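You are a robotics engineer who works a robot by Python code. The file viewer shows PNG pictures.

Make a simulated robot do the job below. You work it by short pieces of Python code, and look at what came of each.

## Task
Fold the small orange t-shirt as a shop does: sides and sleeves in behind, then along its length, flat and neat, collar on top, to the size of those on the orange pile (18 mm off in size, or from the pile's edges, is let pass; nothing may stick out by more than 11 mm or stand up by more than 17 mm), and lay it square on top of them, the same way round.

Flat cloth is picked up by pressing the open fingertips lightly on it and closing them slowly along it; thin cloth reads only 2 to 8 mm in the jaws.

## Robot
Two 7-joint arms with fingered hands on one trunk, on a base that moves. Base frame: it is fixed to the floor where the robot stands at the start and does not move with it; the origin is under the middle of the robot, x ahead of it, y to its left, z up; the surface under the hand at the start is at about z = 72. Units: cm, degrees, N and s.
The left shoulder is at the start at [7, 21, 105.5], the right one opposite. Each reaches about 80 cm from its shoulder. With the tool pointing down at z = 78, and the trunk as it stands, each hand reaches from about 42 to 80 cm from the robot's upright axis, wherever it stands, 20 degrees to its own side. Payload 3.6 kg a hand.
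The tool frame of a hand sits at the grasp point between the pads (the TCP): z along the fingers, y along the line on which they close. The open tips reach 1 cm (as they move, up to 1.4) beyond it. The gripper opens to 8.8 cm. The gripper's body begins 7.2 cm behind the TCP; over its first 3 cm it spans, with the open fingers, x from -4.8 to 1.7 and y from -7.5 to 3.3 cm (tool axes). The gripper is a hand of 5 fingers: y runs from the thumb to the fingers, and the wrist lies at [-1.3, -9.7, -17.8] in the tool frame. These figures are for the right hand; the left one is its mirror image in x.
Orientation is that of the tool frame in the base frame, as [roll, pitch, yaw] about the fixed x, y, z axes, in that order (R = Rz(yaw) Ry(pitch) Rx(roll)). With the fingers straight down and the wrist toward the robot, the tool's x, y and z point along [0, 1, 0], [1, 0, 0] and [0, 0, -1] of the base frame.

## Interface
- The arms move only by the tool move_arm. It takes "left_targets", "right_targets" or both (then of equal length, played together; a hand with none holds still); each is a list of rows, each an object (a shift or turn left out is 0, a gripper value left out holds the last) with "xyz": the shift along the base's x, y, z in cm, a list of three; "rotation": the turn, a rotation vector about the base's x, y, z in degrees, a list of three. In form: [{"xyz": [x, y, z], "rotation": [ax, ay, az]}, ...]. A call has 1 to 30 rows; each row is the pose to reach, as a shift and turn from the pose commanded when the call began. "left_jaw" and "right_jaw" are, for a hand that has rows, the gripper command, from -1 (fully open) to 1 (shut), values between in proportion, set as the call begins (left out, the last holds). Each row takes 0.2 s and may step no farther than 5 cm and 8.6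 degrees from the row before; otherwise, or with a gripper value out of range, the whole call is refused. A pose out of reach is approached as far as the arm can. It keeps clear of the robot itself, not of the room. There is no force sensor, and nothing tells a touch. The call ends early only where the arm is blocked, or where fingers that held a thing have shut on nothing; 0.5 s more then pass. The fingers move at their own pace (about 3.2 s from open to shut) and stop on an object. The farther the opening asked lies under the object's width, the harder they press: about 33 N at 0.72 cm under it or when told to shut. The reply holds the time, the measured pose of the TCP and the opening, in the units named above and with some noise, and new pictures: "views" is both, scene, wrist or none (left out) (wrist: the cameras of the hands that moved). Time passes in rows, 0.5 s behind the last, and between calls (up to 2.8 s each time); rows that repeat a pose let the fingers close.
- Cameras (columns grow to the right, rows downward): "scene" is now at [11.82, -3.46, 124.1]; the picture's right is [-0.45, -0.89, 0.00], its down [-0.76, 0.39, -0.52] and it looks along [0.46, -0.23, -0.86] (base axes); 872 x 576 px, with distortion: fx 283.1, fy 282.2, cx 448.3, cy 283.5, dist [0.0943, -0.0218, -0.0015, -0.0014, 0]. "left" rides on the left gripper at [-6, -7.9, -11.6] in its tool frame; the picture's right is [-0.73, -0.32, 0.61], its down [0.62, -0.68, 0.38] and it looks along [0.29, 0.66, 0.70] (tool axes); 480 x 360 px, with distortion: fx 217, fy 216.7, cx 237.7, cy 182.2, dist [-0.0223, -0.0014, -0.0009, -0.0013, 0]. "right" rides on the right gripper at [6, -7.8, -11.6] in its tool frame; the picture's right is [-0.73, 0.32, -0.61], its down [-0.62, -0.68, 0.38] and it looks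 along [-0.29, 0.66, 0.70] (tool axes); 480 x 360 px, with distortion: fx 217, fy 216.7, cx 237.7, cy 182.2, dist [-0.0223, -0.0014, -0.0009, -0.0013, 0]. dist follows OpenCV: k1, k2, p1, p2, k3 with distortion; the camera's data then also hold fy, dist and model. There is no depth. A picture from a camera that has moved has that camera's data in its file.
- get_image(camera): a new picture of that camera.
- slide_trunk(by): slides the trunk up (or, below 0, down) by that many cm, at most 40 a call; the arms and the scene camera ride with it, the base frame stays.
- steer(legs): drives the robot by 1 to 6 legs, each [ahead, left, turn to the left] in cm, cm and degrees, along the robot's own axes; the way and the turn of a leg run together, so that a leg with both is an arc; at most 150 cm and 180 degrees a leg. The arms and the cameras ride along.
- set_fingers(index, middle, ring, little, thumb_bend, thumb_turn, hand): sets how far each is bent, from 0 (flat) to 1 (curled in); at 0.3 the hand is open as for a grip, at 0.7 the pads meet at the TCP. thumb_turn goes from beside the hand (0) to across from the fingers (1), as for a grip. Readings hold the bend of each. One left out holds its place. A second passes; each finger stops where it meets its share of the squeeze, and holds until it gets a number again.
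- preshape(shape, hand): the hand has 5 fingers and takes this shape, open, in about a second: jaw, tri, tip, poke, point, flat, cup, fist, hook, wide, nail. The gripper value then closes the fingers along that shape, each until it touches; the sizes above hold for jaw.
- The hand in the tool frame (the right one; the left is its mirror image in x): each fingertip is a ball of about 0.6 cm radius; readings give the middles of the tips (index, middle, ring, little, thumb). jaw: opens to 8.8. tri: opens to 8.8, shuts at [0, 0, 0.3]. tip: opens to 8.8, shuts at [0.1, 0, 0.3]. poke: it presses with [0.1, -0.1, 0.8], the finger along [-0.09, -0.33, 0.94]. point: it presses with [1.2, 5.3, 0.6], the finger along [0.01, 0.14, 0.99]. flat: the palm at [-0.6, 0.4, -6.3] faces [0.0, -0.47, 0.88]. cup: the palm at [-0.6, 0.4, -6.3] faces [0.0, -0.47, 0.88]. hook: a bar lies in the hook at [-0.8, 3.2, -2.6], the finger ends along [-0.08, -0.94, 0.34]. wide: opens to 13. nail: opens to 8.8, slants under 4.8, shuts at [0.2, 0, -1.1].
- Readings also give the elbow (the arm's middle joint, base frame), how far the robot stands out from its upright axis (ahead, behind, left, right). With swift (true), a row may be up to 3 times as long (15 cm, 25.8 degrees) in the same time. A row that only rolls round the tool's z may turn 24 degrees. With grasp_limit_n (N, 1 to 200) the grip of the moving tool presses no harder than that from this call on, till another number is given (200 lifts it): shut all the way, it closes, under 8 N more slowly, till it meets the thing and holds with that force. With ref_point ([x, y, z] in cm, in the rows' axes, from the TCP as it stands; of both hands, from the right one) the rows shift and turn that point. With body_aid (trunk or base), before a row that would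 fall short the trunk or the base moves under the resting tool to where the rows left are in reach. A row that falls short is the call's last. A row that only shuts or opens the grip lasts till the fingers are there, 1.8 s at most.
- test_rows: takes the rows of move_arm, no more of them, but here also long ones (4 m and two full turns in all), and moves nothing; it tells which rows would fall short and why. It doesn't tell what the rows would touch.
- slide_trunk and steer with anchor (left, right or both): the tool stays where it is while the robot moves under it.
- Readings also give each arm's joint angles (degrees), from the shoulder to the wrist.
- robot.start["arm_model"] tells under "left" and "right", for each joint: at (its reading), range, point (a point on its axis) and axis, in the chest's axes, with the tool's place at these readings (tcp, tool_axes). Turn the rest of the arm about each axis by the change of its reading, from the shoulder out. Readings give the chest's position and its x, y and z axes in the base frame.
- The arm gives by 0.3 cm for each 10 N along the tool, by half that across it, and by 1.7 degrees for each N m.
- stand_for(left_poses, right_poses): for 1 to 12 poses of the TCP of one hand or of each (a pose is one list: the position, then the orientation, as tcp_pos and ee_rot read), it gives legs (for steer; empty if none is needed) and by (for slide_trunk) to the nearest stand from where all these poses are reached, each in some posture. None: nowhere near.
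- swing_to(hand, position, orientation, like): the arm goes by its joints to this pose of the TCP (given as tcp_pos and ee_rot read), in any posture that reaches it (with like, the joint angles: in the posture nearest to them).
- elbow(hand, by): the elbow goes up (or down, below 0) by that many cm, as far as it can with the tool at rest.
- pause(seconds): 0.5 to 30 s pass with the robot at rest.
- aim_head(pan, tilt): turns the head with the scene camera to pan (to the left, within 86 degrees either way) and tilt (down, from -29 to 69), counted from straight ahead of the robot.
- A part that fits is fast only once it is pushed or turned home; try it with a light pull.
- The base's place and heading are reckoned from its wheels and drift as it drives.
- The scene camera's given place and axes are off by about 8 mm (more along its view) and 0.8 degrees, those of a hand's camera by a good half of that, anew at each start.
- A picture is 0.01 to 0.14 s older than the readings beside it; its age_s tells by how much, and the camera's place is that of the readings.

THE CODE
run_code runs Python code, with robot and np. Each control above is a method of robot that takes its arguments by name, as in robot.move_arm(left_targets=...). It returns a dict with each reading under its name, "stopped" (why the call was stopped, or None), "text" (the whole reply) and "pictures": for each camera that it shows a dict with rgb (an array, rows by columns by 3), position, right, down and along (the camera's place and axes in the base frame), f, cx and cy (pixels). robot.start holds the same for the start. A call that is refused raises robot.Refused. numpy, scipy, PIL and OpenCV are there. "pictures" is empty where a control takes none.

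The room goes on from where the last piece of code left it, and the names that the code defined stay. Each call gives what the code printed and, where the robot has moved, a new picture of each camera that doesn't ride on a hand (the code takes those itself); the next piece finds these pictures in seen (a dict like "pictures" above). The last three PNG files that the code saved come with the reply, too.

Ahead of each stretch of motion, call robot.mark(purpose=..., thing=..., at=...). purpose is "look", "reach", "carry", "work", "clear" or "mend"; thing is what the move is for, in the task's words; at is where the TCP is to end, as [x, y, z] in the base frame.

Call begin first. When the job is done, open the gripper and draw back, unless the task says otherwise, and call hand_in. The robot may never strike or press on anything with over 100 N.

Request:
begin()

```text
The code runs in /workdir/runs/start0.
t: 0.0
left_tcp_pos: [56.84, 0.16, 98.97]
left_ee_rot: [-179.9, -0.1, 90.0]
left_opening: 8.78
left_shape: jaw
left_bend: [0.3, 0.3, 0.3, 0.3, 0.3, 0.97]
left_fingertips: [[-0.5, 4.94, 0.17], [0.85, 5.01, 0.23], [2.28, 5.0, -0.03], [3.65, 4.81, -1.64], [0.05, -5.0, 0.2]]
left_joint angles: [121.1, 16.7, -109.7, 91.6, 83.3, -68.9, 77.1]
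left_elbow: [33.3, 27.2, 120.2]
right_tcp_pos: [40.11, -33.5, 98.99]
right_ee_rot: [-179.9, -0.1, 90.0]
right_opening: 8.78
right_shape: jaw
right_bend: [0.3, 0.3, 0.3, 0.3, 0.3, 0.97]
right_fingertips: [[0.52, 4.89, 0.21], [-0.89, 4.99, 0.25], [-2.24, 4.95, 0.03], [-3.61, 4.71, -1.63], [0.02, -5.05, 0.09]]
right_joint angles: [18.8, 126.4, -11.8, 133.0, 98.1, -43.7, 41.7]
right_elbow: [4.0, -46.1, 123.2]
trunk travel left (down, up): [-59.0, 35.0]
robot x, y, heading: [0.06, -0.0, 0.0]
stands out: [63.0, 27.0, 34.0, 54.0]
chest position: [0.23, -0.12, 105.45]
chest axes: [[1.0, 0.0, -0.0022], [0.0, 1.0, 0.0012], [0.0022, -0.0012, 1.0]]
head pan, tilt: [-26.8, 58.8]
at 0 s; pictures: scene
```

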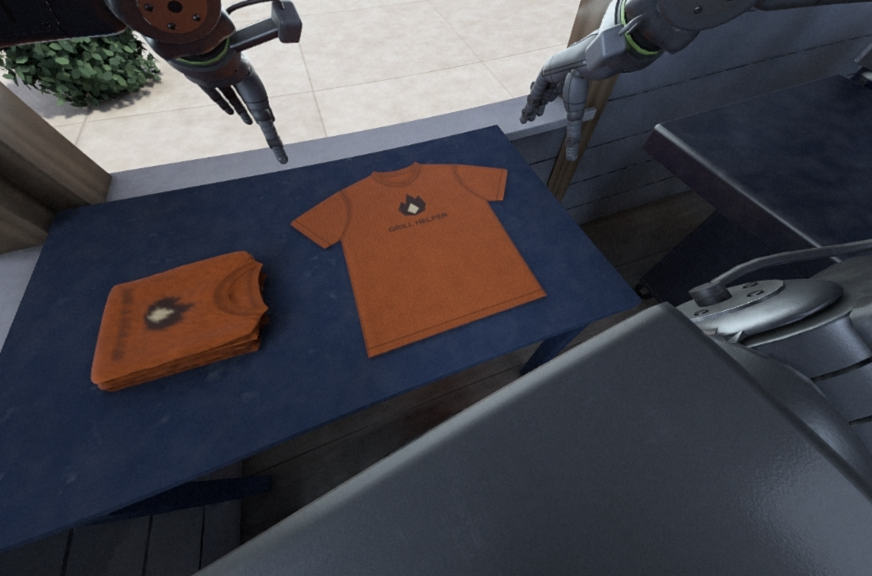

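```python
import numpy as np, cv2
from PIL import Image
print(robot.start.keys())
print(robot.start['arm_model'])
p=robot.start['pictures']['scene']
print({k:v for k,v in p.items() if k!='rgb'})
Image.fromarray(p['rgb']).resize((1744,1152),Image.LANCZOS).save('s0.png')
for c in ['left','right']:
    r=robot.get_image(camera=c)
    q=r['pictures'][c]
    print({k:v for k,v in q.items() if k!='rgb'})
    Image.fromarray(q['rgb']).resize((960,720),Image.LANCZOS).save(c+'0.png')
```

```text
dict_keys(['stopped', 'text', 't', 'left_tcp_pos', 'left_ee_rot', 'left_opening', 'left_shape', 'left_bend', 'left_fingertips', 'left_joint angles', 'left_elbow', 'right_tcp_pos', 'right_ee_rot', 'right_opening', 'right_shape', 'right_bend', 'right_fingertips', 'right_joint angles', 'right_elbow', 'trunk travel left (down, up)', 'robot x, y, heading', 'stands out', 'chest position', 'chest axes', 'head pan, tilt', 'pictures', 'arm_model'])
{'left': {'at': [121.11, 16.73, -109.74, 91.61, 83.27, -68.86, 77.13], 'range': [[-66.0, 170.0], [-23.0, 147.0], [-147.0, 147.0], [2.0, 144.0], [-164.0, 164.0], [-81.0, 81.0], [-172.0, 172.0]], 'point': [[6.77, 14.36, 0.01], [6.77, 21.15, 0.0], [14.3, 23.81, 4.57], [33.07, 27.38, 14.8], [39.06, 19.67, 14.73], [46.66, 1.66, 11.54], [49.98, 1.66, 7.16]], 'axis': [[0.0, -1.0, 0.0012], [-0.5185, 0.001, 0.8551], [-0.8189, -0.2885, -0.4962], [0.4049, 0.3224, -0.8556], [-0.3836, 0.9093, 0.1611], [-0.7768, -0.2234, -0.5887], [-0.6041, 0.0006, 0.7969]], 'slides': [False, False, False, False, False, False, False], 'tcp': [56.4, 0.39, -6.21], 'tool_axes': [[-0.0003, 1.0, -0.001], [1.0, 0.0003, 0.0029], [0.0029, -0.001, -1.0]]}, 'right': {'at': [18.78, 126.39, -11.82, 132.97, 98.05, -43.71, 41.72], 'range': [[-66.0, 170.0], [-23.0, 147.0], [-147.0, 147.0], [2.0, 144.0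], [-164.0, 164.0], [-81.0, 81.0], [-172.0, 172.0]], 'point': [[6.77, -14.11, 0.05], [6.77, -20.91, 0.05], [5.0, -28.31, 5.23], [3.72, -45.93, 17.77], [13.15, -43.61, 16.82], [29.94, -34.51, 11.57], [33.26, -34.51, 7.18]], 'axis': [[0.0, -1.0, 0.0012], [-0.946, -0.0004, -0.3241], [-0.1923, -0.8043, 0.5622], [-0.0616, 0.5817, 0.8111], [0.8477, 0.4594, -0.2651], [0.5303, -0.7461, 0.4026], [0.6039, -0.001, -0.7971]], 'slides': [False, False, False, False, False, False, False], 'tcp': [39.67, -33.27, -6.19], 'tool_axes': [[0.0003, 1.0, -0.001], [1.0, -0.0003, 0.0026], [0.0026, -0.001, -1.0]]}}
{'position': array([ 11.82,  -3.46, 124.1 ]), 'right': array([-0.4512, -0.8924,  0.    ]), 'down': array([-0.7646,  0.3866, -0.5156]), 'along': array([ 0.4602, -0.2326, -0.8568]), 'f': 283.1, 'cx': 448.3, 'cy': 283.5, 'fy': 282.2, 'dist': array([ 0.0943, -0.0218, -0.0015, -0.0014,  0.    ]), 'model': 'radial', 'age_s': 0.089}
{'position': array([ 49.02,  -5.84, 110.64]), 'right': array([-0.3218, -0.7249, -0.609 ]), 'down': array([-0.6822,  0.6235, -0.3818]), 'along': array([ 0.6566,  0.2926, -0.6952]), 'f': 217.0, 'cx': 237.7, 'cy': 182.2, 'fy': 216.7, 'dist': array([-0.0223, -0.0014, -0.0009, -0.0013,  0.    ]), 'model': 'radial', 'age_s': 0.094}
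{'position': array([ 32.35, -27.55, 110.69]), 'right': array([ 0.3235, -0.7271,  0.6055]), 'down': array([-0.6808, -0.6232, -0.3846]), 'along': array([ 0.6571, -0.2878, -0.6966]), 'f': 217.0, 'cx': 237.7, 'cy': 182.2, 'fy': 216.7, 'dist': array([-0.0223, -0.0014, -0.0009, -0.0013,  0.    ]), 'model': 'radial', 'age_s': 0.092}
at 0 s; pictures: s0.png, left0.png, right0.png
```

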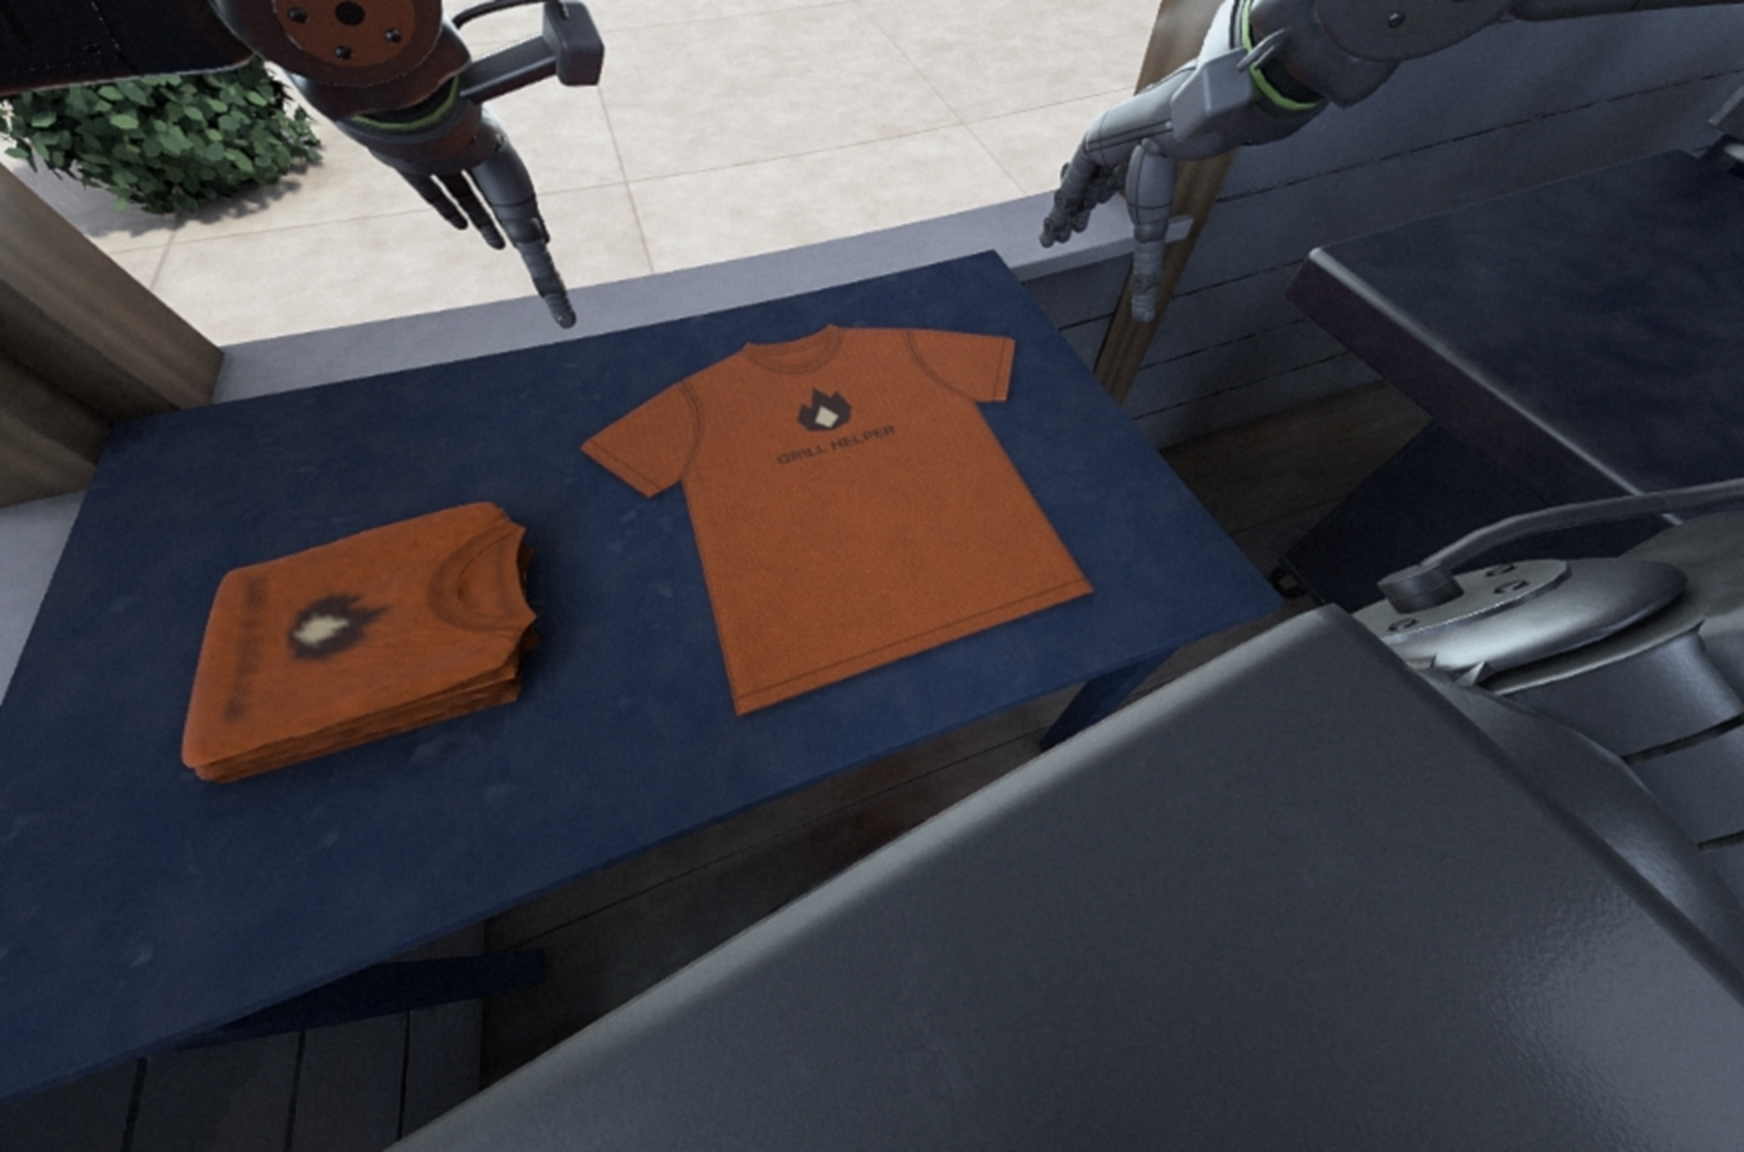

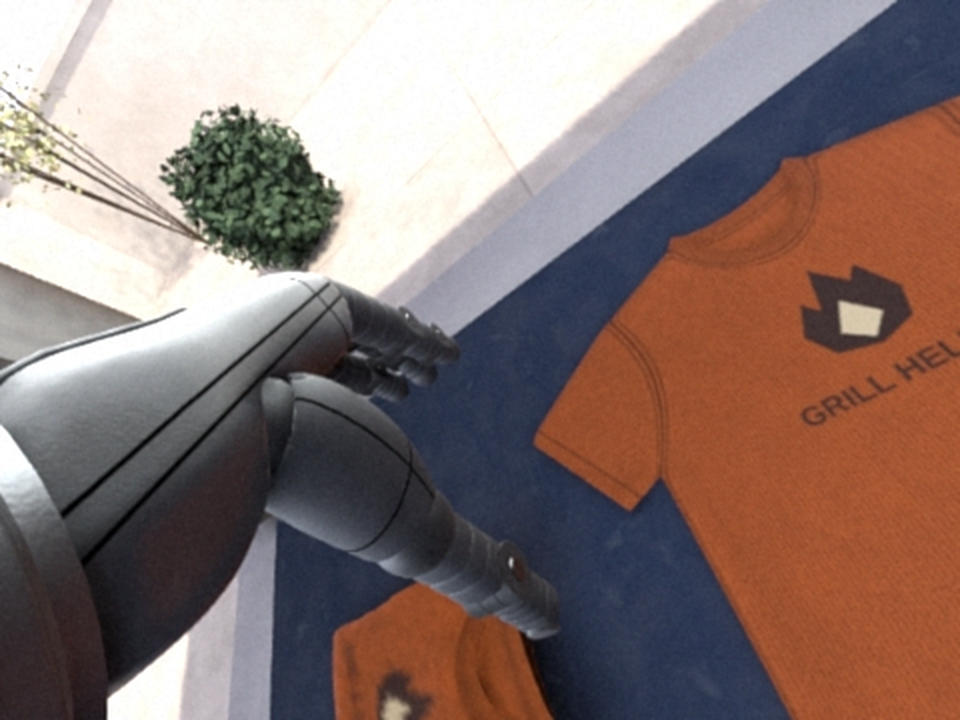

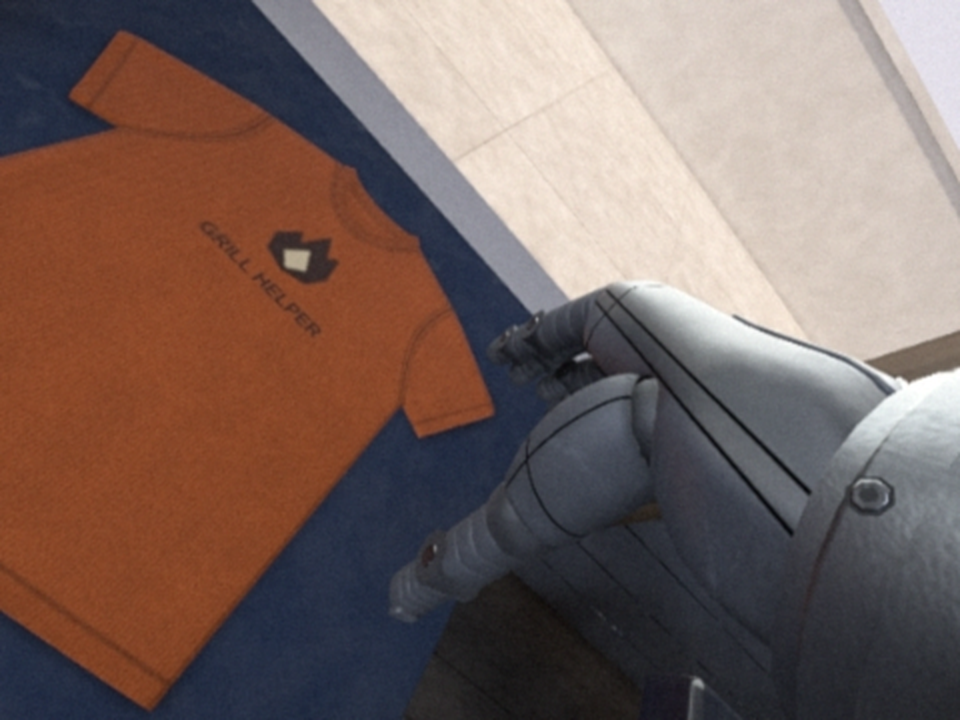

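```python
def camR(p): return np.array([p['right'],p['down'],p['along']])
def proj(p,P):
    P=np.asarray(P,float); sh=P.shape[:-1]
    Q=(P.reshape(-1,3)-p['position'])@camR(p).T
    x=Q[:,0]/Q[:,2]; y=Q[:,1]/Q[:,2]
    k1,k2,p1,p2,k3=p['dist']; r2=x*x+y*y
    d=1+k1*r2+k2*r2**2+k3*r2**3
    xd=x*d+2*p1*x*y+p2*(r2+2*x*x); yd=y*d+p1*(r2+2*y*y)+2*p2*x*y
    uv=np.stack([p['f']*xd+p['cx'],p['fy']*yd+p['cy']],-1)
    uv[(Q[:,2]<=0)|(r2>3.6)]=-1e4
    return uv.reshape(sh+(2,))
def ray(p,uv):
    K=np.array([[p['f'],0,p['cx']],[0,p['fy'],p['cy']],[0,0,1]])
    n=cv2.undistortPointsIter(np.array(uv,float).reshape(-1,1,2),K,np.array(p['dist'],float),None,None,(3,100,1e-9)).reshape(-1,2)
    d=np.c_[n,np.ones(len(n))]@camR(p)
    return d/np.linalg.norm(d,axis=1,keepdims=True)
def onz(p,uv,z):
    d=ray(p,uv); t=(z-p['position'][2])/d[:,2]
    return p['position']+d*t[:,None]
def tri(obs):
    A=np.zeros((3,3));b=np.zeros(3);L=[]
    for p,uv in obs:
        d=ray(p,uv)[0];M=np.eye(3)-np.outer(d,d);A+=M;b+=M@p['position'];L.append((M,p['position']))
    X=np.linalg.solve(A,b)
    return X,[round(float(np.linalg.norm(M@(X-o))),2) for M,o in L]
def ortho(p,z=72,xr=(15,85),yr=(-55,50),s=12,grid=True,gain=1.0):
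    xs=np.arange(xr[1],xr[0],-1/s); ys=np.arange(yr[1],yr[0],-1/s)
    X,Y=np.meshgrid(xs,ys,indexing='ij')
    uv=proj(p,np.stack([X,Y,np.full_like(X,z)],-1)).astype(np.float32)
    im=cv2.remap(p['rgb'],uv[...,0],uv[...,1],cv2.INTER_CUBIC)
    im=np.clip(im*float(gain),0,255).astype(np.uint8)
    if grid:
        ov=im.copy()
        for x in range(int(np.ceil(xr[0]/5)*5),int(xr[1])+1,5):
            r=int(round((xr[1]-x)*s)); cv2.line(ov,(0,r),(im.shape[1],r),(255,255,255),1)
        for y in range(int(np.ceil(yr[0]/5)*5),int(yr[1])+1,5):
            c=int(round((yr[1]-y)*s)); cv2.line(ov,(c,0),(c,im.shape[0]),(255,255,255),1)
        im=cv2.addWeighted(ov,0.25,im,0.75,0)
        for x in range(int(np.ceil(xr[0]/5)*5),int(xr[1])+1,5):
            r=int(round((xr[1]-x)*s)); cv2.putText(im,str(x),(2,r-2),0,0.45,(255,255,0),1)
        for y in range(int(np.ceil(yr[0]/5)*5),int(yr[1])+1,5):
            c=int(round((yr[1]-y)*s)); cv2.putText(im,str(y),(c+2,12),0,0.45,(255,255,0),1)
    return im
def save(im,n): Image.fromarray(im).save(n)
S0=robot.start['pictures']['scene']
L0=robot.get_image(camera='left')['pictures']['left']; R0=robot.get_image(camera='right')['pictures']['right']
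h=lambda u,v:((u+.5)/2-.5,(v+.5)/2-.5)
pts={'Lsleeve top':[(582,447),(534,441),(122,30)],'Lsleeve bot':[(649,497),(632,511),(68,97)],'Larmpit':[(681,482),(662,480),(116,127)],
'collarL':[(747,343),(671,238),(354,168)],'collarR':[(832,324),(783,158),(417,237)],'logo':[(826,417),(860,319),(296,260)],
'Rsleeve top':[(1015,338),None,(494,414)],'Rsleeve bot':[(1007,401),None,(420,437)],'Rarmpit':[(976,402),None,(401,405)],'hemR':[(1092,592),None,(151,711)],'hemL':[(738,715),None,None]}
for k,v in pts.items():
    obs=[(p,h(*u)) for p,u in zip([S0,L0,R0],v) if u]
    print(k, [np.round(onz(p,u,72.3)[0,:2],1).tolist() for p,u in obs], (np.round(tri(obs)[0],2),tri(obs)[1]) if len(obs)>1 else '')
save(ortho(S0,gain=1.5),'o.png')
```

```text
Lsleeve top [[71.3, 8.2], [71.4, 8.0], [72.0, 7.3]] (array([72.41,  8.29, 71.36]), [0.12, 0.39, 0.46])
Lsleeve bot [[60.6, 3.3], [60.3, 3.0], [61.1, 2.4]] (array([60.95,  3.07, 71.86]), [0.27, 0.49, 0.57])
Larmpit [[61.2, -0.5], [61.1, -0.6], [61.9, -1.4]] (array([61.88, -0.63, 71.57]), [0.19, 0.54, 0.63])
collarL [[80.9, -15.4], [80.8, -15.6], [81.0, -16.4]] (array([ 82. , -15.9,  71.3]), [0.28, 0.29, 0.26])
collarR [[79.5, -27.4], [79.5, -27.4], [79.3, -27.8]] (array([ 80.12, -27.76,  71.7 ]), [0.13, 0.09, 0.08])
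logo [[63.5, -19.5], [63.0, -19.5], [63.2, -20.1]] (array([ 63.35, -19.77,  72.07]), [0.3, 0.31, 0.3])
Rsleeve top [[65.3, -48.8], [64.2, -48.4]] (array([ 63.4 , -47.54,  73.76]), [0.36, 0.36])
Rsleeve bot [[55.5, -41.3], [55.3, -41.2]] (array([ 55.07, -40.99,  72.8 ]), [0.05, 0.05])
Rarmpit [[57.2, -37.7], [57.0, -37.6]] (array([ 56.89, -37.54,  72.61]), [0.05, 0.05])
hemR [[27.9, -34.1], [28.4, -33.8]] (array([ 28.16, -34.04,  72.09]), [0.26, 0.26])
hemL [[32.1, 2.5]]
at 0 s; pictures: o.png
```

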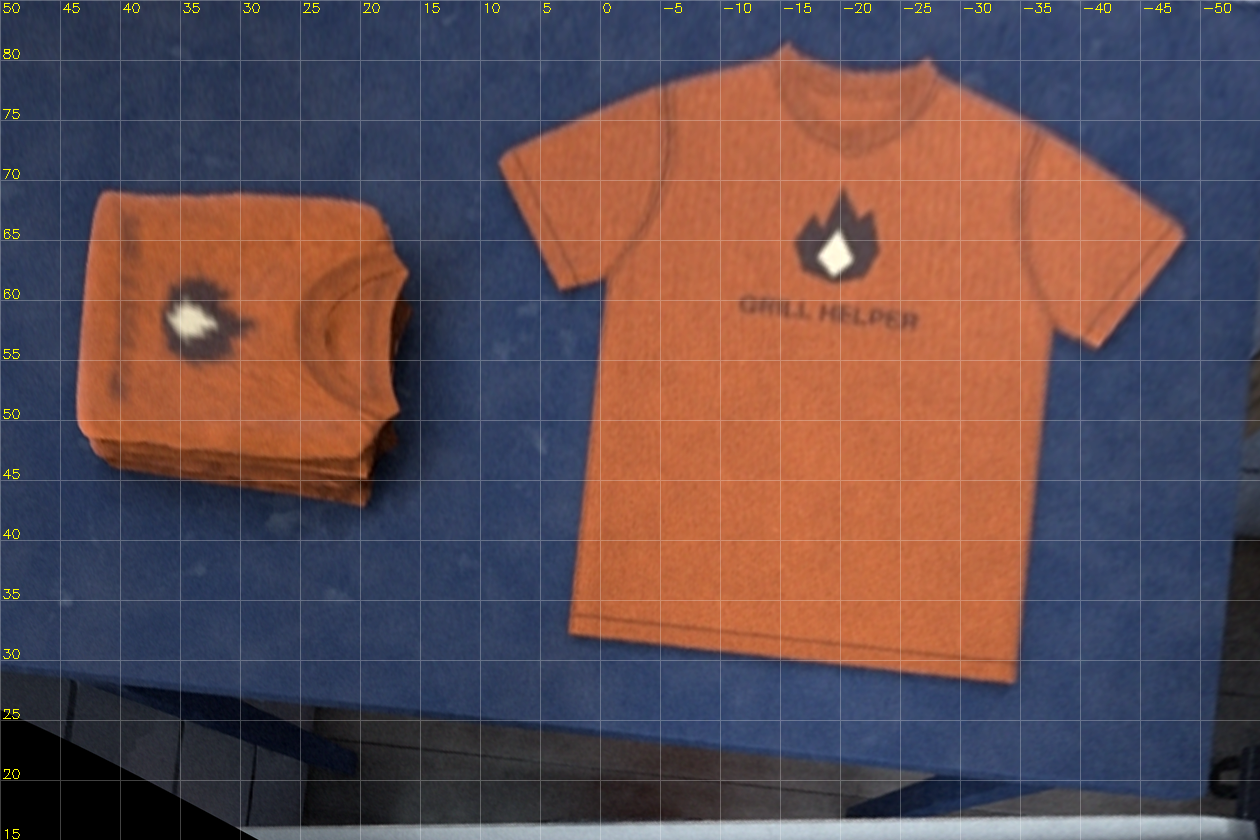

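```python
import time
def avg(cam,n=6):
    ps=[robot.get_image(camera=cam)['pictures'][cam] for _ in range(n)]
    p=dict(ps[-1]); p['rgb']=np.mean([q['rgb'].astype(float) for q in ps],0).round().astype(np.uint8)
    for k in ['position','right','down','along']: p[k]=np.mean([q[k] for q in ps],0)
    return p
t=time.time(); S0=avg('scene'); L0=avg('left'); R0=avg('right'); print(time.time()-t)
def crop(p,u0,v0,u1,v1,s=6,gain=1.6,step=10):
    im=cv2.resize(p['rgb'][v0:v1,u0:u1],None,fx=s,fy=s,interpolation=cv2.INTER_CUBIC)
    im=np.clip(im*float(gain),0,255).astype(np.uint8)
    for u in range((u0//step+1)*step,u1,step):
        c=int((u-u0+.5)*s); cv2.line(im,(c,0),(c,8),(255,255,0),1); cv2.putText(im,str(u),(c-10,20),0,0.35,(255,255,0),1)
    for v in range((v0//step+1)*step,v1,step):
        r=int((v-v0+.5)*s); cv2.line(im,(0,r),(8,r),(255,255,0),1); cv2.putText(im,str(v),(10,r+4),0,0.35,(255,255,0),1)
    return im
save(crop(S0,80,235,290,405,s=6,gain=2),'a.png')
save(crop(L0,150,270,300,360,s=7,gain=1.4),'b.png')
save(crop(S0,280,150,560,370,s=5,gain=1.7),'c.png')
```

```text
5.589824676513672
at 0 s; pictures: a.png, b.png, c.png
```

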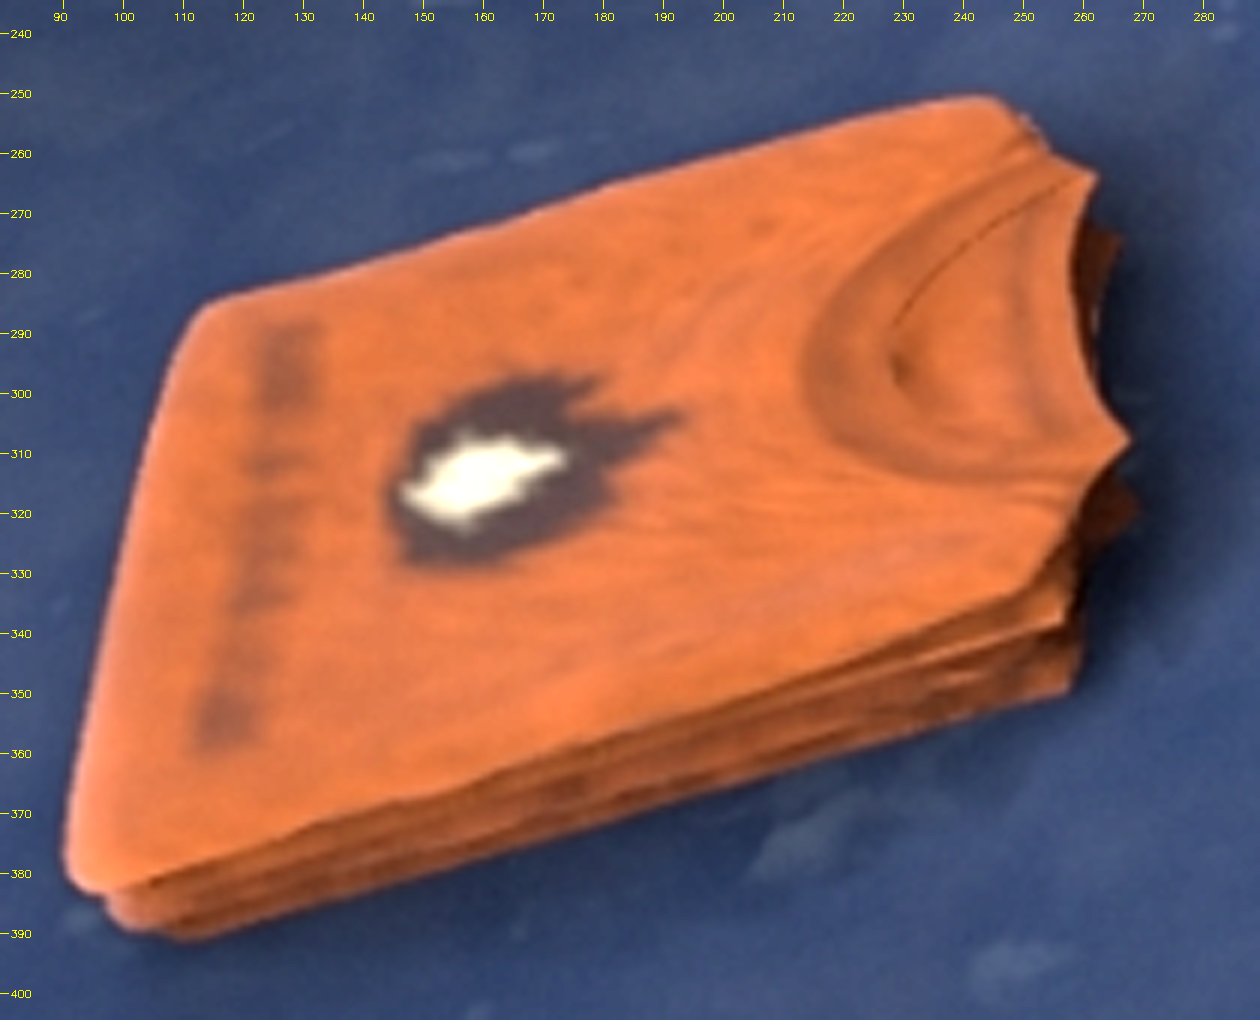

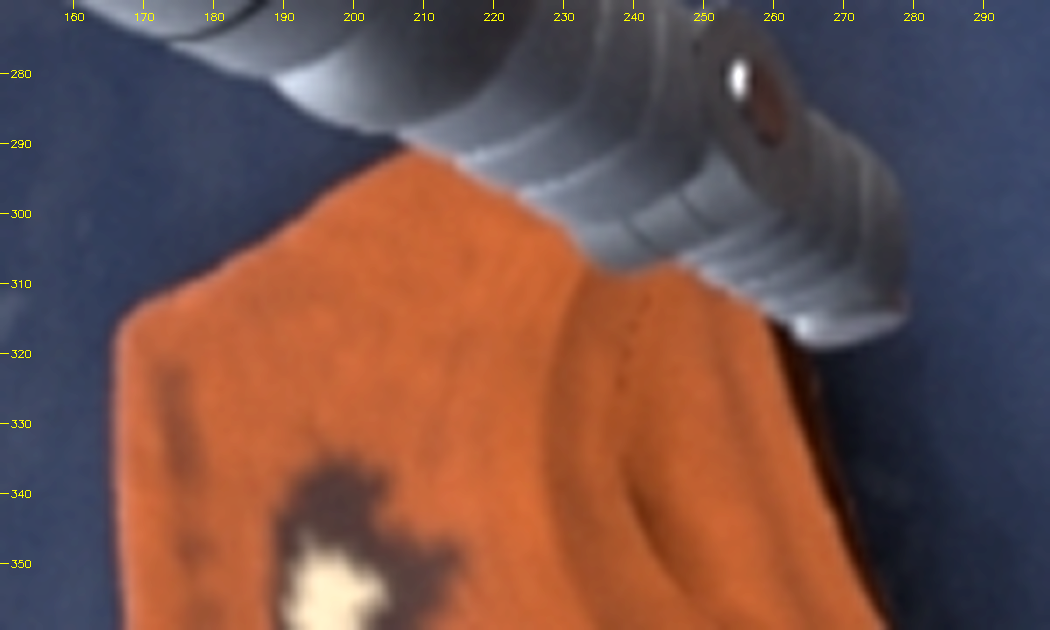

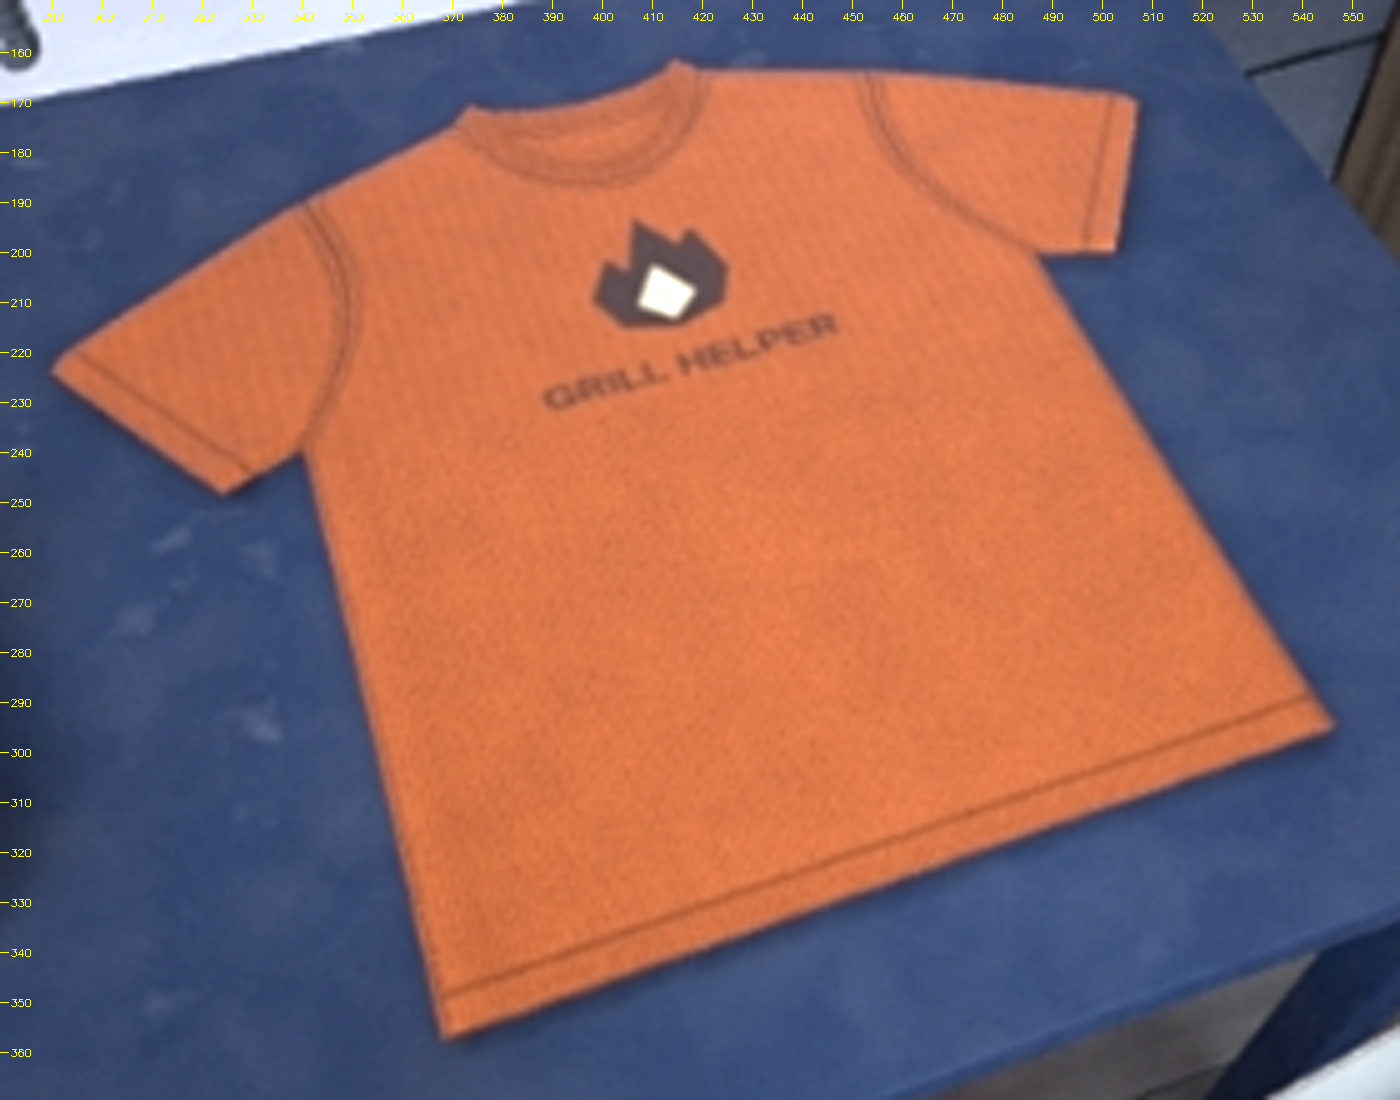

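```python
from scipy.spatial.transform import Rotation as Rot
np.set_printoptions(precision=2,suppress=True,linewidth=160)
sh={'hemL':(368,357.7),'hemR':(546.5,295),'pitL':(340,240),'pitR':(487,200.5),'slLb':(324,248.7),'slRb':(503,200),'slLt':(290,224),'slRt':(507.3,169.5),'shL':(340,190),'shR':(453,163.7),'cL':(373.7,170.3),'cR':(414.7,161.2),'logo':(412.7,208)}
W={k:onz(S0,v,72.2)[0] for k,v in sh.items()}
for k in W: print(k,W[k])
for a,b in [('hemL','hemR'),('pitL','pitR'),('slLt','slRt'),('shL','shR'),('cL','cR'),('hemL','pitL'),('hemR','pitR')]: print(a,b,np.linalg.norm(W[a]-W[b]).round(2), np.degrees(np.arctan2(*(W[a]-W[b])[[1,0]])).round(1))
print('pile logo',tri([(S0,(159,314)),(L0,(197,354.5))]))
print('pile flame tip',tri([(S0,(193,304)),(L0,(215,349))]))
print('pile neck',tri([(S0,(229,296)),(L0,(240.5,342))]))
for z in (75,75.5,76,76.5):
    print(z,[onz(S0,u,z)[0,:2] for u in [(262.5,263.5),(268,307.7),(245,250.5),(249,333),(113,285),(92,382)]])
print('pile bottom',onz(S0,[(258,350),(110,391)],72.1))
print('table',onz(S0,[(497,125),(640,303),(58,213),(0,550),(250,455),(0,352)],72))
save(ortho(S0,z=75.7,xr=(38,72),yr=(8,48),s=28,gain=1.7),'a.png')
r=robot.test_rows(right_targets=[{'xyz':[33,-2,-26]}],left_targets=[{'xyz':[19,-6,-26]}]); print(r)
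```

```text
hemL [32.14  2.69 72.2 ]
hemR [ 28.03 -34.42  72.2 ]
pitL [61.52 -0.49 72.2 ]
pitR [ 57.47 -37.68  72.2 ]
slLb [60.59  3.39 72.2 ]
slRb [ 55.74 -41.41  72.2 ]
slLt [71.24  8.42 72.2 ]
slRt [ 65.18 -48.7   72.2 ]
shL [77.69 -5.3  72.2 ]
shR [ 74.23 -36.51  72.2 ]
cL [ 81.32 -15.7   72.2 ]
cR [ 79.99 -27.32  72.2 ]
logo [ 63.64 -19.6   72.2 ]
hemL hemR 37.34 83.7
pitL pitR 37.41 83.8
slLt slRt 57.43 83.9
shL shR 31.41 83.7
cL cR 11.7 83.5
hemL pitL 29.55 173.8
hemR pitR 29.62 173.7
pile logo (array([55.75, 32.06, 74.78]), [0.12, 0.12])
pile flame tip (array([54.98, 26.72, 75.34]), [0.03, 0.03])
pile neck (array([54.13, 21.16, 75.14]), [0.09, 0.09])
75 [array([59.46, 14.81]), array([48.59, 15.56]), array([64.39, 17.32]), array([44.88, 19.17]), array([65.89, 38.97]), array([47.04, 40.63])]
75.5 [array([58.98, 14.62]), array([48.22, 15.37]), array([63.85, 17.1 ]), array([44.54, 18.94]), array([65.34, 38.54]), array([46.68, 40.18])]
76 [array([58.49, 14.43]), array([47.84, 15.17]), array([63.32, 16.89]), array([44.2 , 18.71]), array([64.79, 38.1 ]), array([46.32, 39.73])]
76.5 [array([58.01, 14.25]), array([47.47, 14.98]), array([62.78, 16.68]), array([43.87, 18.48]), array([64.24, 37.67]), array([45.96, 39.28])]
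pile bottom [[42.67 19.56 72.1 ]
 [46.17 40.69 72.1 ]]
table [[ 84.34 -57.11  72.  ]
 [ 18.43 -49.69  72.  ]
 [ 96.    52.62  72.  ]
 [ 29.74  52.15  72.  ]
 [ 26.22  22.68  72.  ]
 [ 61.98  57.12  72.  ]]
{'stopped': None, 'text': 'left hand would fall short: row 1 (row 1: the arm is stretched; short by 7.9 cm and 0.0 degrees; no clear posture reaches the last pose from here; it does with the base 10.0 cm ahead and 0.0 to the left and the trunk moved by -15.0; with body_aid the robot looks for a place from which the rows are in reach)\nleft fingertips at the last pose, as now bent (base frame): [[80.6, -6.2, 72.8], [80.7, -4.8, 72.7], [80.7, -3.4, 73.0], [80.5, -2.1, 74.6], [70.7, -5.7, 72.9]]\nright fingertips at the last pose, as now bent (base frame): [[77.9, -34.9, 72.9], [78.0, -36.3, 72.8], [78.0, -37.7, 73.1], [77.8, -39.0, 74.7], [68.0, -35.4, 73.0]]', 'left hand would fall short': 'row 1 (row 1: the arm is stretched; short by 7.9 cm and 0.0 degrees; no clear posture reaches the last pose from here; it does with the base 10.0 cm ahead and 0.0 to the left and the trunk moved by -15.0; with body_aid the robot looks for a place from which the rows are in reach)', 'left fingertips at the last pose, as now bent (base frame)': [[80.6, -6.2, 72.8], [80.7, -4.8, 72.7], [80.7, -3.4, 73.0], [80.5, -2.1, 74.6], [70.7, -5.7, 72.9]], 'right fingertips at the last pose, as now bent (base frame)': [[77.9, -34.9, 72.9], [78.0, -36.3, 72.8], [78.0, -37.7, 73.1], [77.8, -39.0, 74.7], [68.0, -35.4, 73.0]], 'pictures': {}}
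at 0 s; pictures: scene, a.png
```

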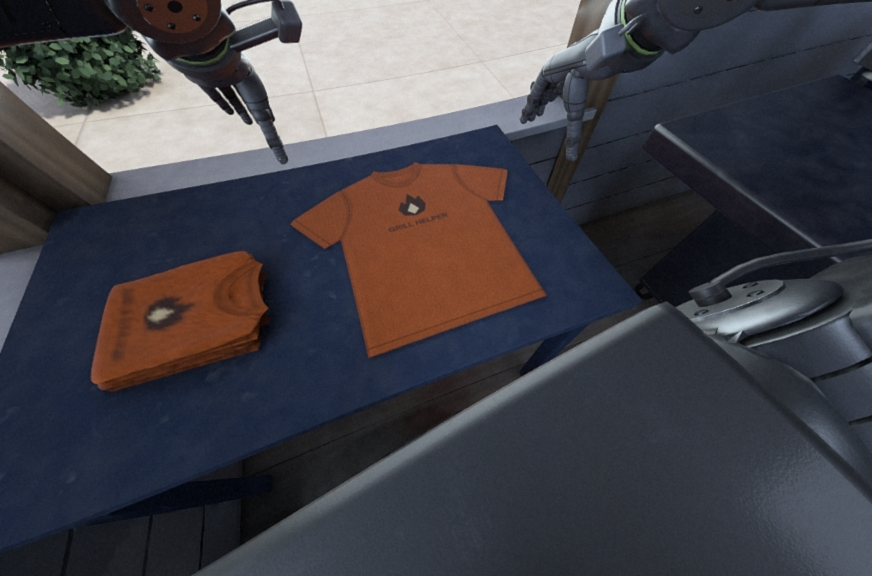

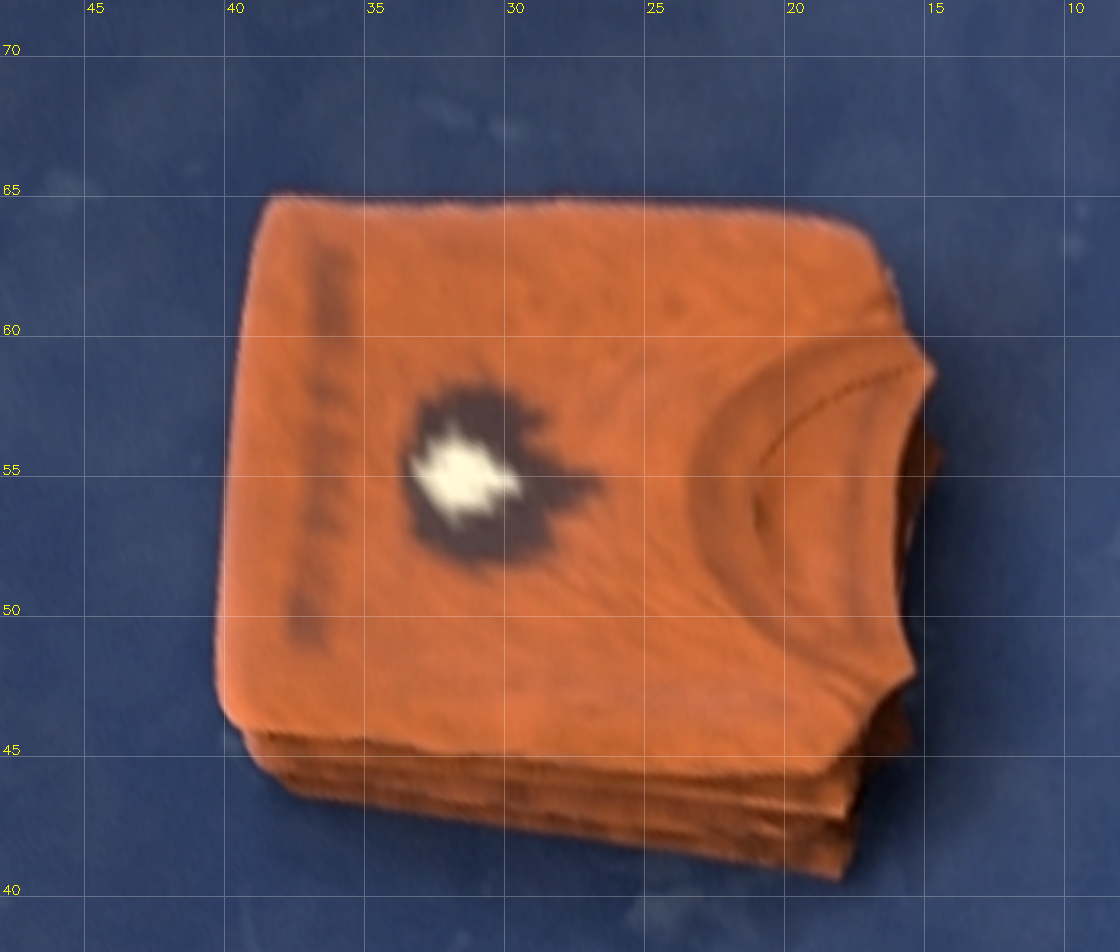

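```python
from scipy.optimize import least_squares
AM=robot.start['arm_model']
def rodr(a,t):
    a=np.asarray(a,float);a=a/np.linalg.norm(a);K=np.array([[0,-a[2],a[1]],[a[2],0,-a[0]],[-a[1],a[0],0]])
    return np.eye(3)+np.sin(t)*K+(1-np.cos(t))*K@K
def fk(hand,q,full=False):
    m=AM[hand];R=np.eye(3);t=np.zeros(3);P=[];A=[]
    for i in range(7):
        p=np.array(m['point'][i]);P.append(R@p+t);A.append(R@np.array(m['axis'][i]))
        Ri=rodr(m['axis'][i],np.radians(q[i]-m['at'][i]));t=t+R@(p-Ri@p);R=R@Ri
    pos=R@np.array(m['tcp'])+t;Rt=R@np.array(m['tool_axes']).T
    return (pos,Rt,np.array(P),np.array(A)) if full else (pos,Rt)
RD=np.array([[0,1,0],[1,0,0],[0,0,-1.]]).T
def Rz(d): return rodr([0,0,1],np.radians(d))
def ori(yaw,tilt=0,side=0):
    # yaw: direction of tool y (thumb->fingers); tilt>0: finger axis leans towards tool y (forward); side: lean towards the left of that direction
    return Rz(yaw)@rodr([1,0,0],np.radians(side))@rodr([0,-1,0],np.radians(tilt))@RD
def ik(hand,pos,Rt,q0,it=60):
    rg=np.array(AM[hand]['range']);lo=rg[:,0]+3;hi=rg[:,1]-3;q=np.clip(np.array(q0,float),lo,hi)
    for k in range(it):
        p,R,P,A=fk(hand,q,True)
        e=np.r_[pos-p,20*Rot.from_matrix(Rt@R.T).as_rotvec()]
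        if np.linalg.norm(e)<0.05: break
        J=np.r_[np.cross(A,p-P).T,20*A.T]
        for rep in range(2):
            dq=J.T@np.linalg.solve(J@J.T+2*np.eye(6),e)
            bad=((q<=lo+1e-6)&(dq<0))|((q>=hi-1e-6)&(dq>0))
            if not bad.any(): break
            J=J.copy();J[:,bad]=0
        dq=np.degrees(dq);dq*=min(1,20/max(1e-9,abs(dq).max()));q=np.clip(q+dq,lo,hi)
    return q,np.linalg.norm(e)
seeds={'right':[AM['right']['at'],[60,60,60,80,-60,0,0],[90,30,100,90,-80,60,-70],[30,40,30,90,0,0,0],[70,90,20,90,60,-40,60],[100,40,80,60,0,0,-90]],
       'left':[AM['left']['at'],[60,60,-60,80,60,0,0],[19,126,12,133,-98,43,-42],[30,40,-30,90,0,0,0],[70,90,-20,90,-60,40,-60],[100,40,-80,60,0,0,90]]}
def feas(hand,pos,Rt):
    for s in seeds[hand]:
        q,e=ik(hand,np.array(pos,float),Rt,s,35)
        if e<0.2: return q
    return None
t=time.time()
for zr in (-33,-20):
  for yaw in (-90,-45,0,45,90):
    print('right z',zr,'yaw',yaw,' columns y=30..-50')
    for x in (78,72,66,60,50,40,30):
        print('  %3d '%x+''.join(' #' if feas('right',[x,y,zr],ori(yaw)) is not None else ' .' for y in range(30,-51,-10)))
print(time.time()-t)
```

```text
right z -33 yaw -90  columns y=30..-50
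   78  . . . . . . . . .
   72  . . . . . . . . .
   66  . . . . . . # . .
   60  . . . . . . # # #
   50  . . . . . . . # #
   40  . . . . . . . # #
   30  . . . . . . . # #
right z -33 yaw -45  columns y=30..-50
   78  . . . . . . . . .
   72  . . . . . # # . .
   66  . . . # . # # # #
   60  . . . . . . # # #
   50  . . . . . . . # #
   40  . . . . . . # # #
   30  . . . . . . . # #
right z -33 yaw 0  columns y=30..-50
   78  . . . . . . . . .
   72  . . . . # # # . .
   66  . . # # # # # # #
   60  . . # # # # # # #
   50  . # . . # # # # #
   40  . . . # # # # # #
   30  . . . # . . . # #
right z -33 yaw 45  columns y=30..-50
   78  . . . . . . . . .
   72  . . . . . . . . .
   66  . . # # # # # . .
   60  . . # # # # # # .
   50  . # # # # # # # #
   40  . # # # # # # # #
   30  . . . # . . # # #
right z -33 yaw 90  columns y=30..-50
   78  . . . . . . . . .
   72  . . . . . . . . .
   66  . . . . . . . . .
   60  . . . # # # # . .
   50  . # # # # # # # .
   40  . # # # # # # # #
   30  # # # # # # # # #
right z -20 yaw -90  columns y=30..-50
   78  . . . . . . . . .
   72  . . . . . . . . .
   66  . . . . . # # # .
   60  . . . . . . . # #
   50  . . . . . . . # #
   40  . . . . . . . # #
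   30  . . . . . . . . #
right z -20 yaw -45  columns y=30..-50
   78  . . . . . . . . .
   72  . . . . # # # # .
   66  . . . . . . # # #
   60  . . . . . . # # #
   50  . . . . . . # # #
   40  . . . . . . # # #
   30  . . . . . . . . #
right z -20 yaw 0  columns y=30..-50
   78  . . . . . . . . .
   72  . . . # # # # # .
   66  . . # # # # # # #
   60  . . . . . # # # #
   50  . . . . # # # # #
   40  . . . # # . # # #
   30  . . . . . . . . #
right z -20 yaw 45  columns y=30..-50
   78  . . . . . . . . .
   72  . . . . # # . . .
   66  . . # # # # # # .
   60  . # # # # # # # #
   50  . # # # # # # # #
   40  . # # # # # # # #
   30  . # . . . . . # #
right z -20 yaw 90  columns y=30..-50
   78  . . . . . . . . .
   72  . . . . . . . . .
   66  . . . . . . . . .
   60  . . # # # # # . .
   50  . # # # # # # # .
   40  # # # # # # # # #
   30  # # # # . # # # #
24.925367832183838
at 0 s; pictures: none, as the robot has not moved
```

```python
g=(255*(S0['rgb']/255.)**0.5).astype(np.uint8)
save(cv2.resize(g,None,fx=2,fy=2,interpolation=cv2.INTER_CUBIC),'a.png')
g=(255*(R0['rgb']/255.)**0.5).astype(np.uint8)
save(cv2.resize(g,None,fx=2,fy=2,interpolation=cv2.INTER_CUBIC),'b.png')
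print('cart corner',tri([(S0,(657,125)),(R0,(347,340))]))
print('leg foot R',onz(S0,[(521,374)],0),'leg foot L',onz(S0,[(271,477),(271,491)],0),'wheel',onz(S0,[(643,297)],0))
for z in (0,25,72,100,112): print(z,onz(S0,[(195,576),(430,432),(665,303)],z)[:,:2].ravel())
```

```text
cart corner (array([ 41.01, -59.09,  92.69]), [0.66, 0.66])
leg foot R [[ 24.42 -44.4    0.  ]] leg foot L [[35.86 53.3  -0.  ]
 [31.82 53.81  0.  ]] wheel [[  29.35 -117.24    0.  ]]
0 [  21.24   76.06   22.3    -0.96   22.59 -123.54]
25 [ 19.34  60.04  20.18  -1.46  20.42 -99.35]
72 [ 15.77  29.93  16.22  -2.41  16.34 -53.87]
100 [ 13.65  11.98  13.85  -2.97  13.91 -26.78]
112 [ 12.74   4.29  12.84  -3.22  12.87 -15.17]
at 0 s; pictures: a.png, b.png
```

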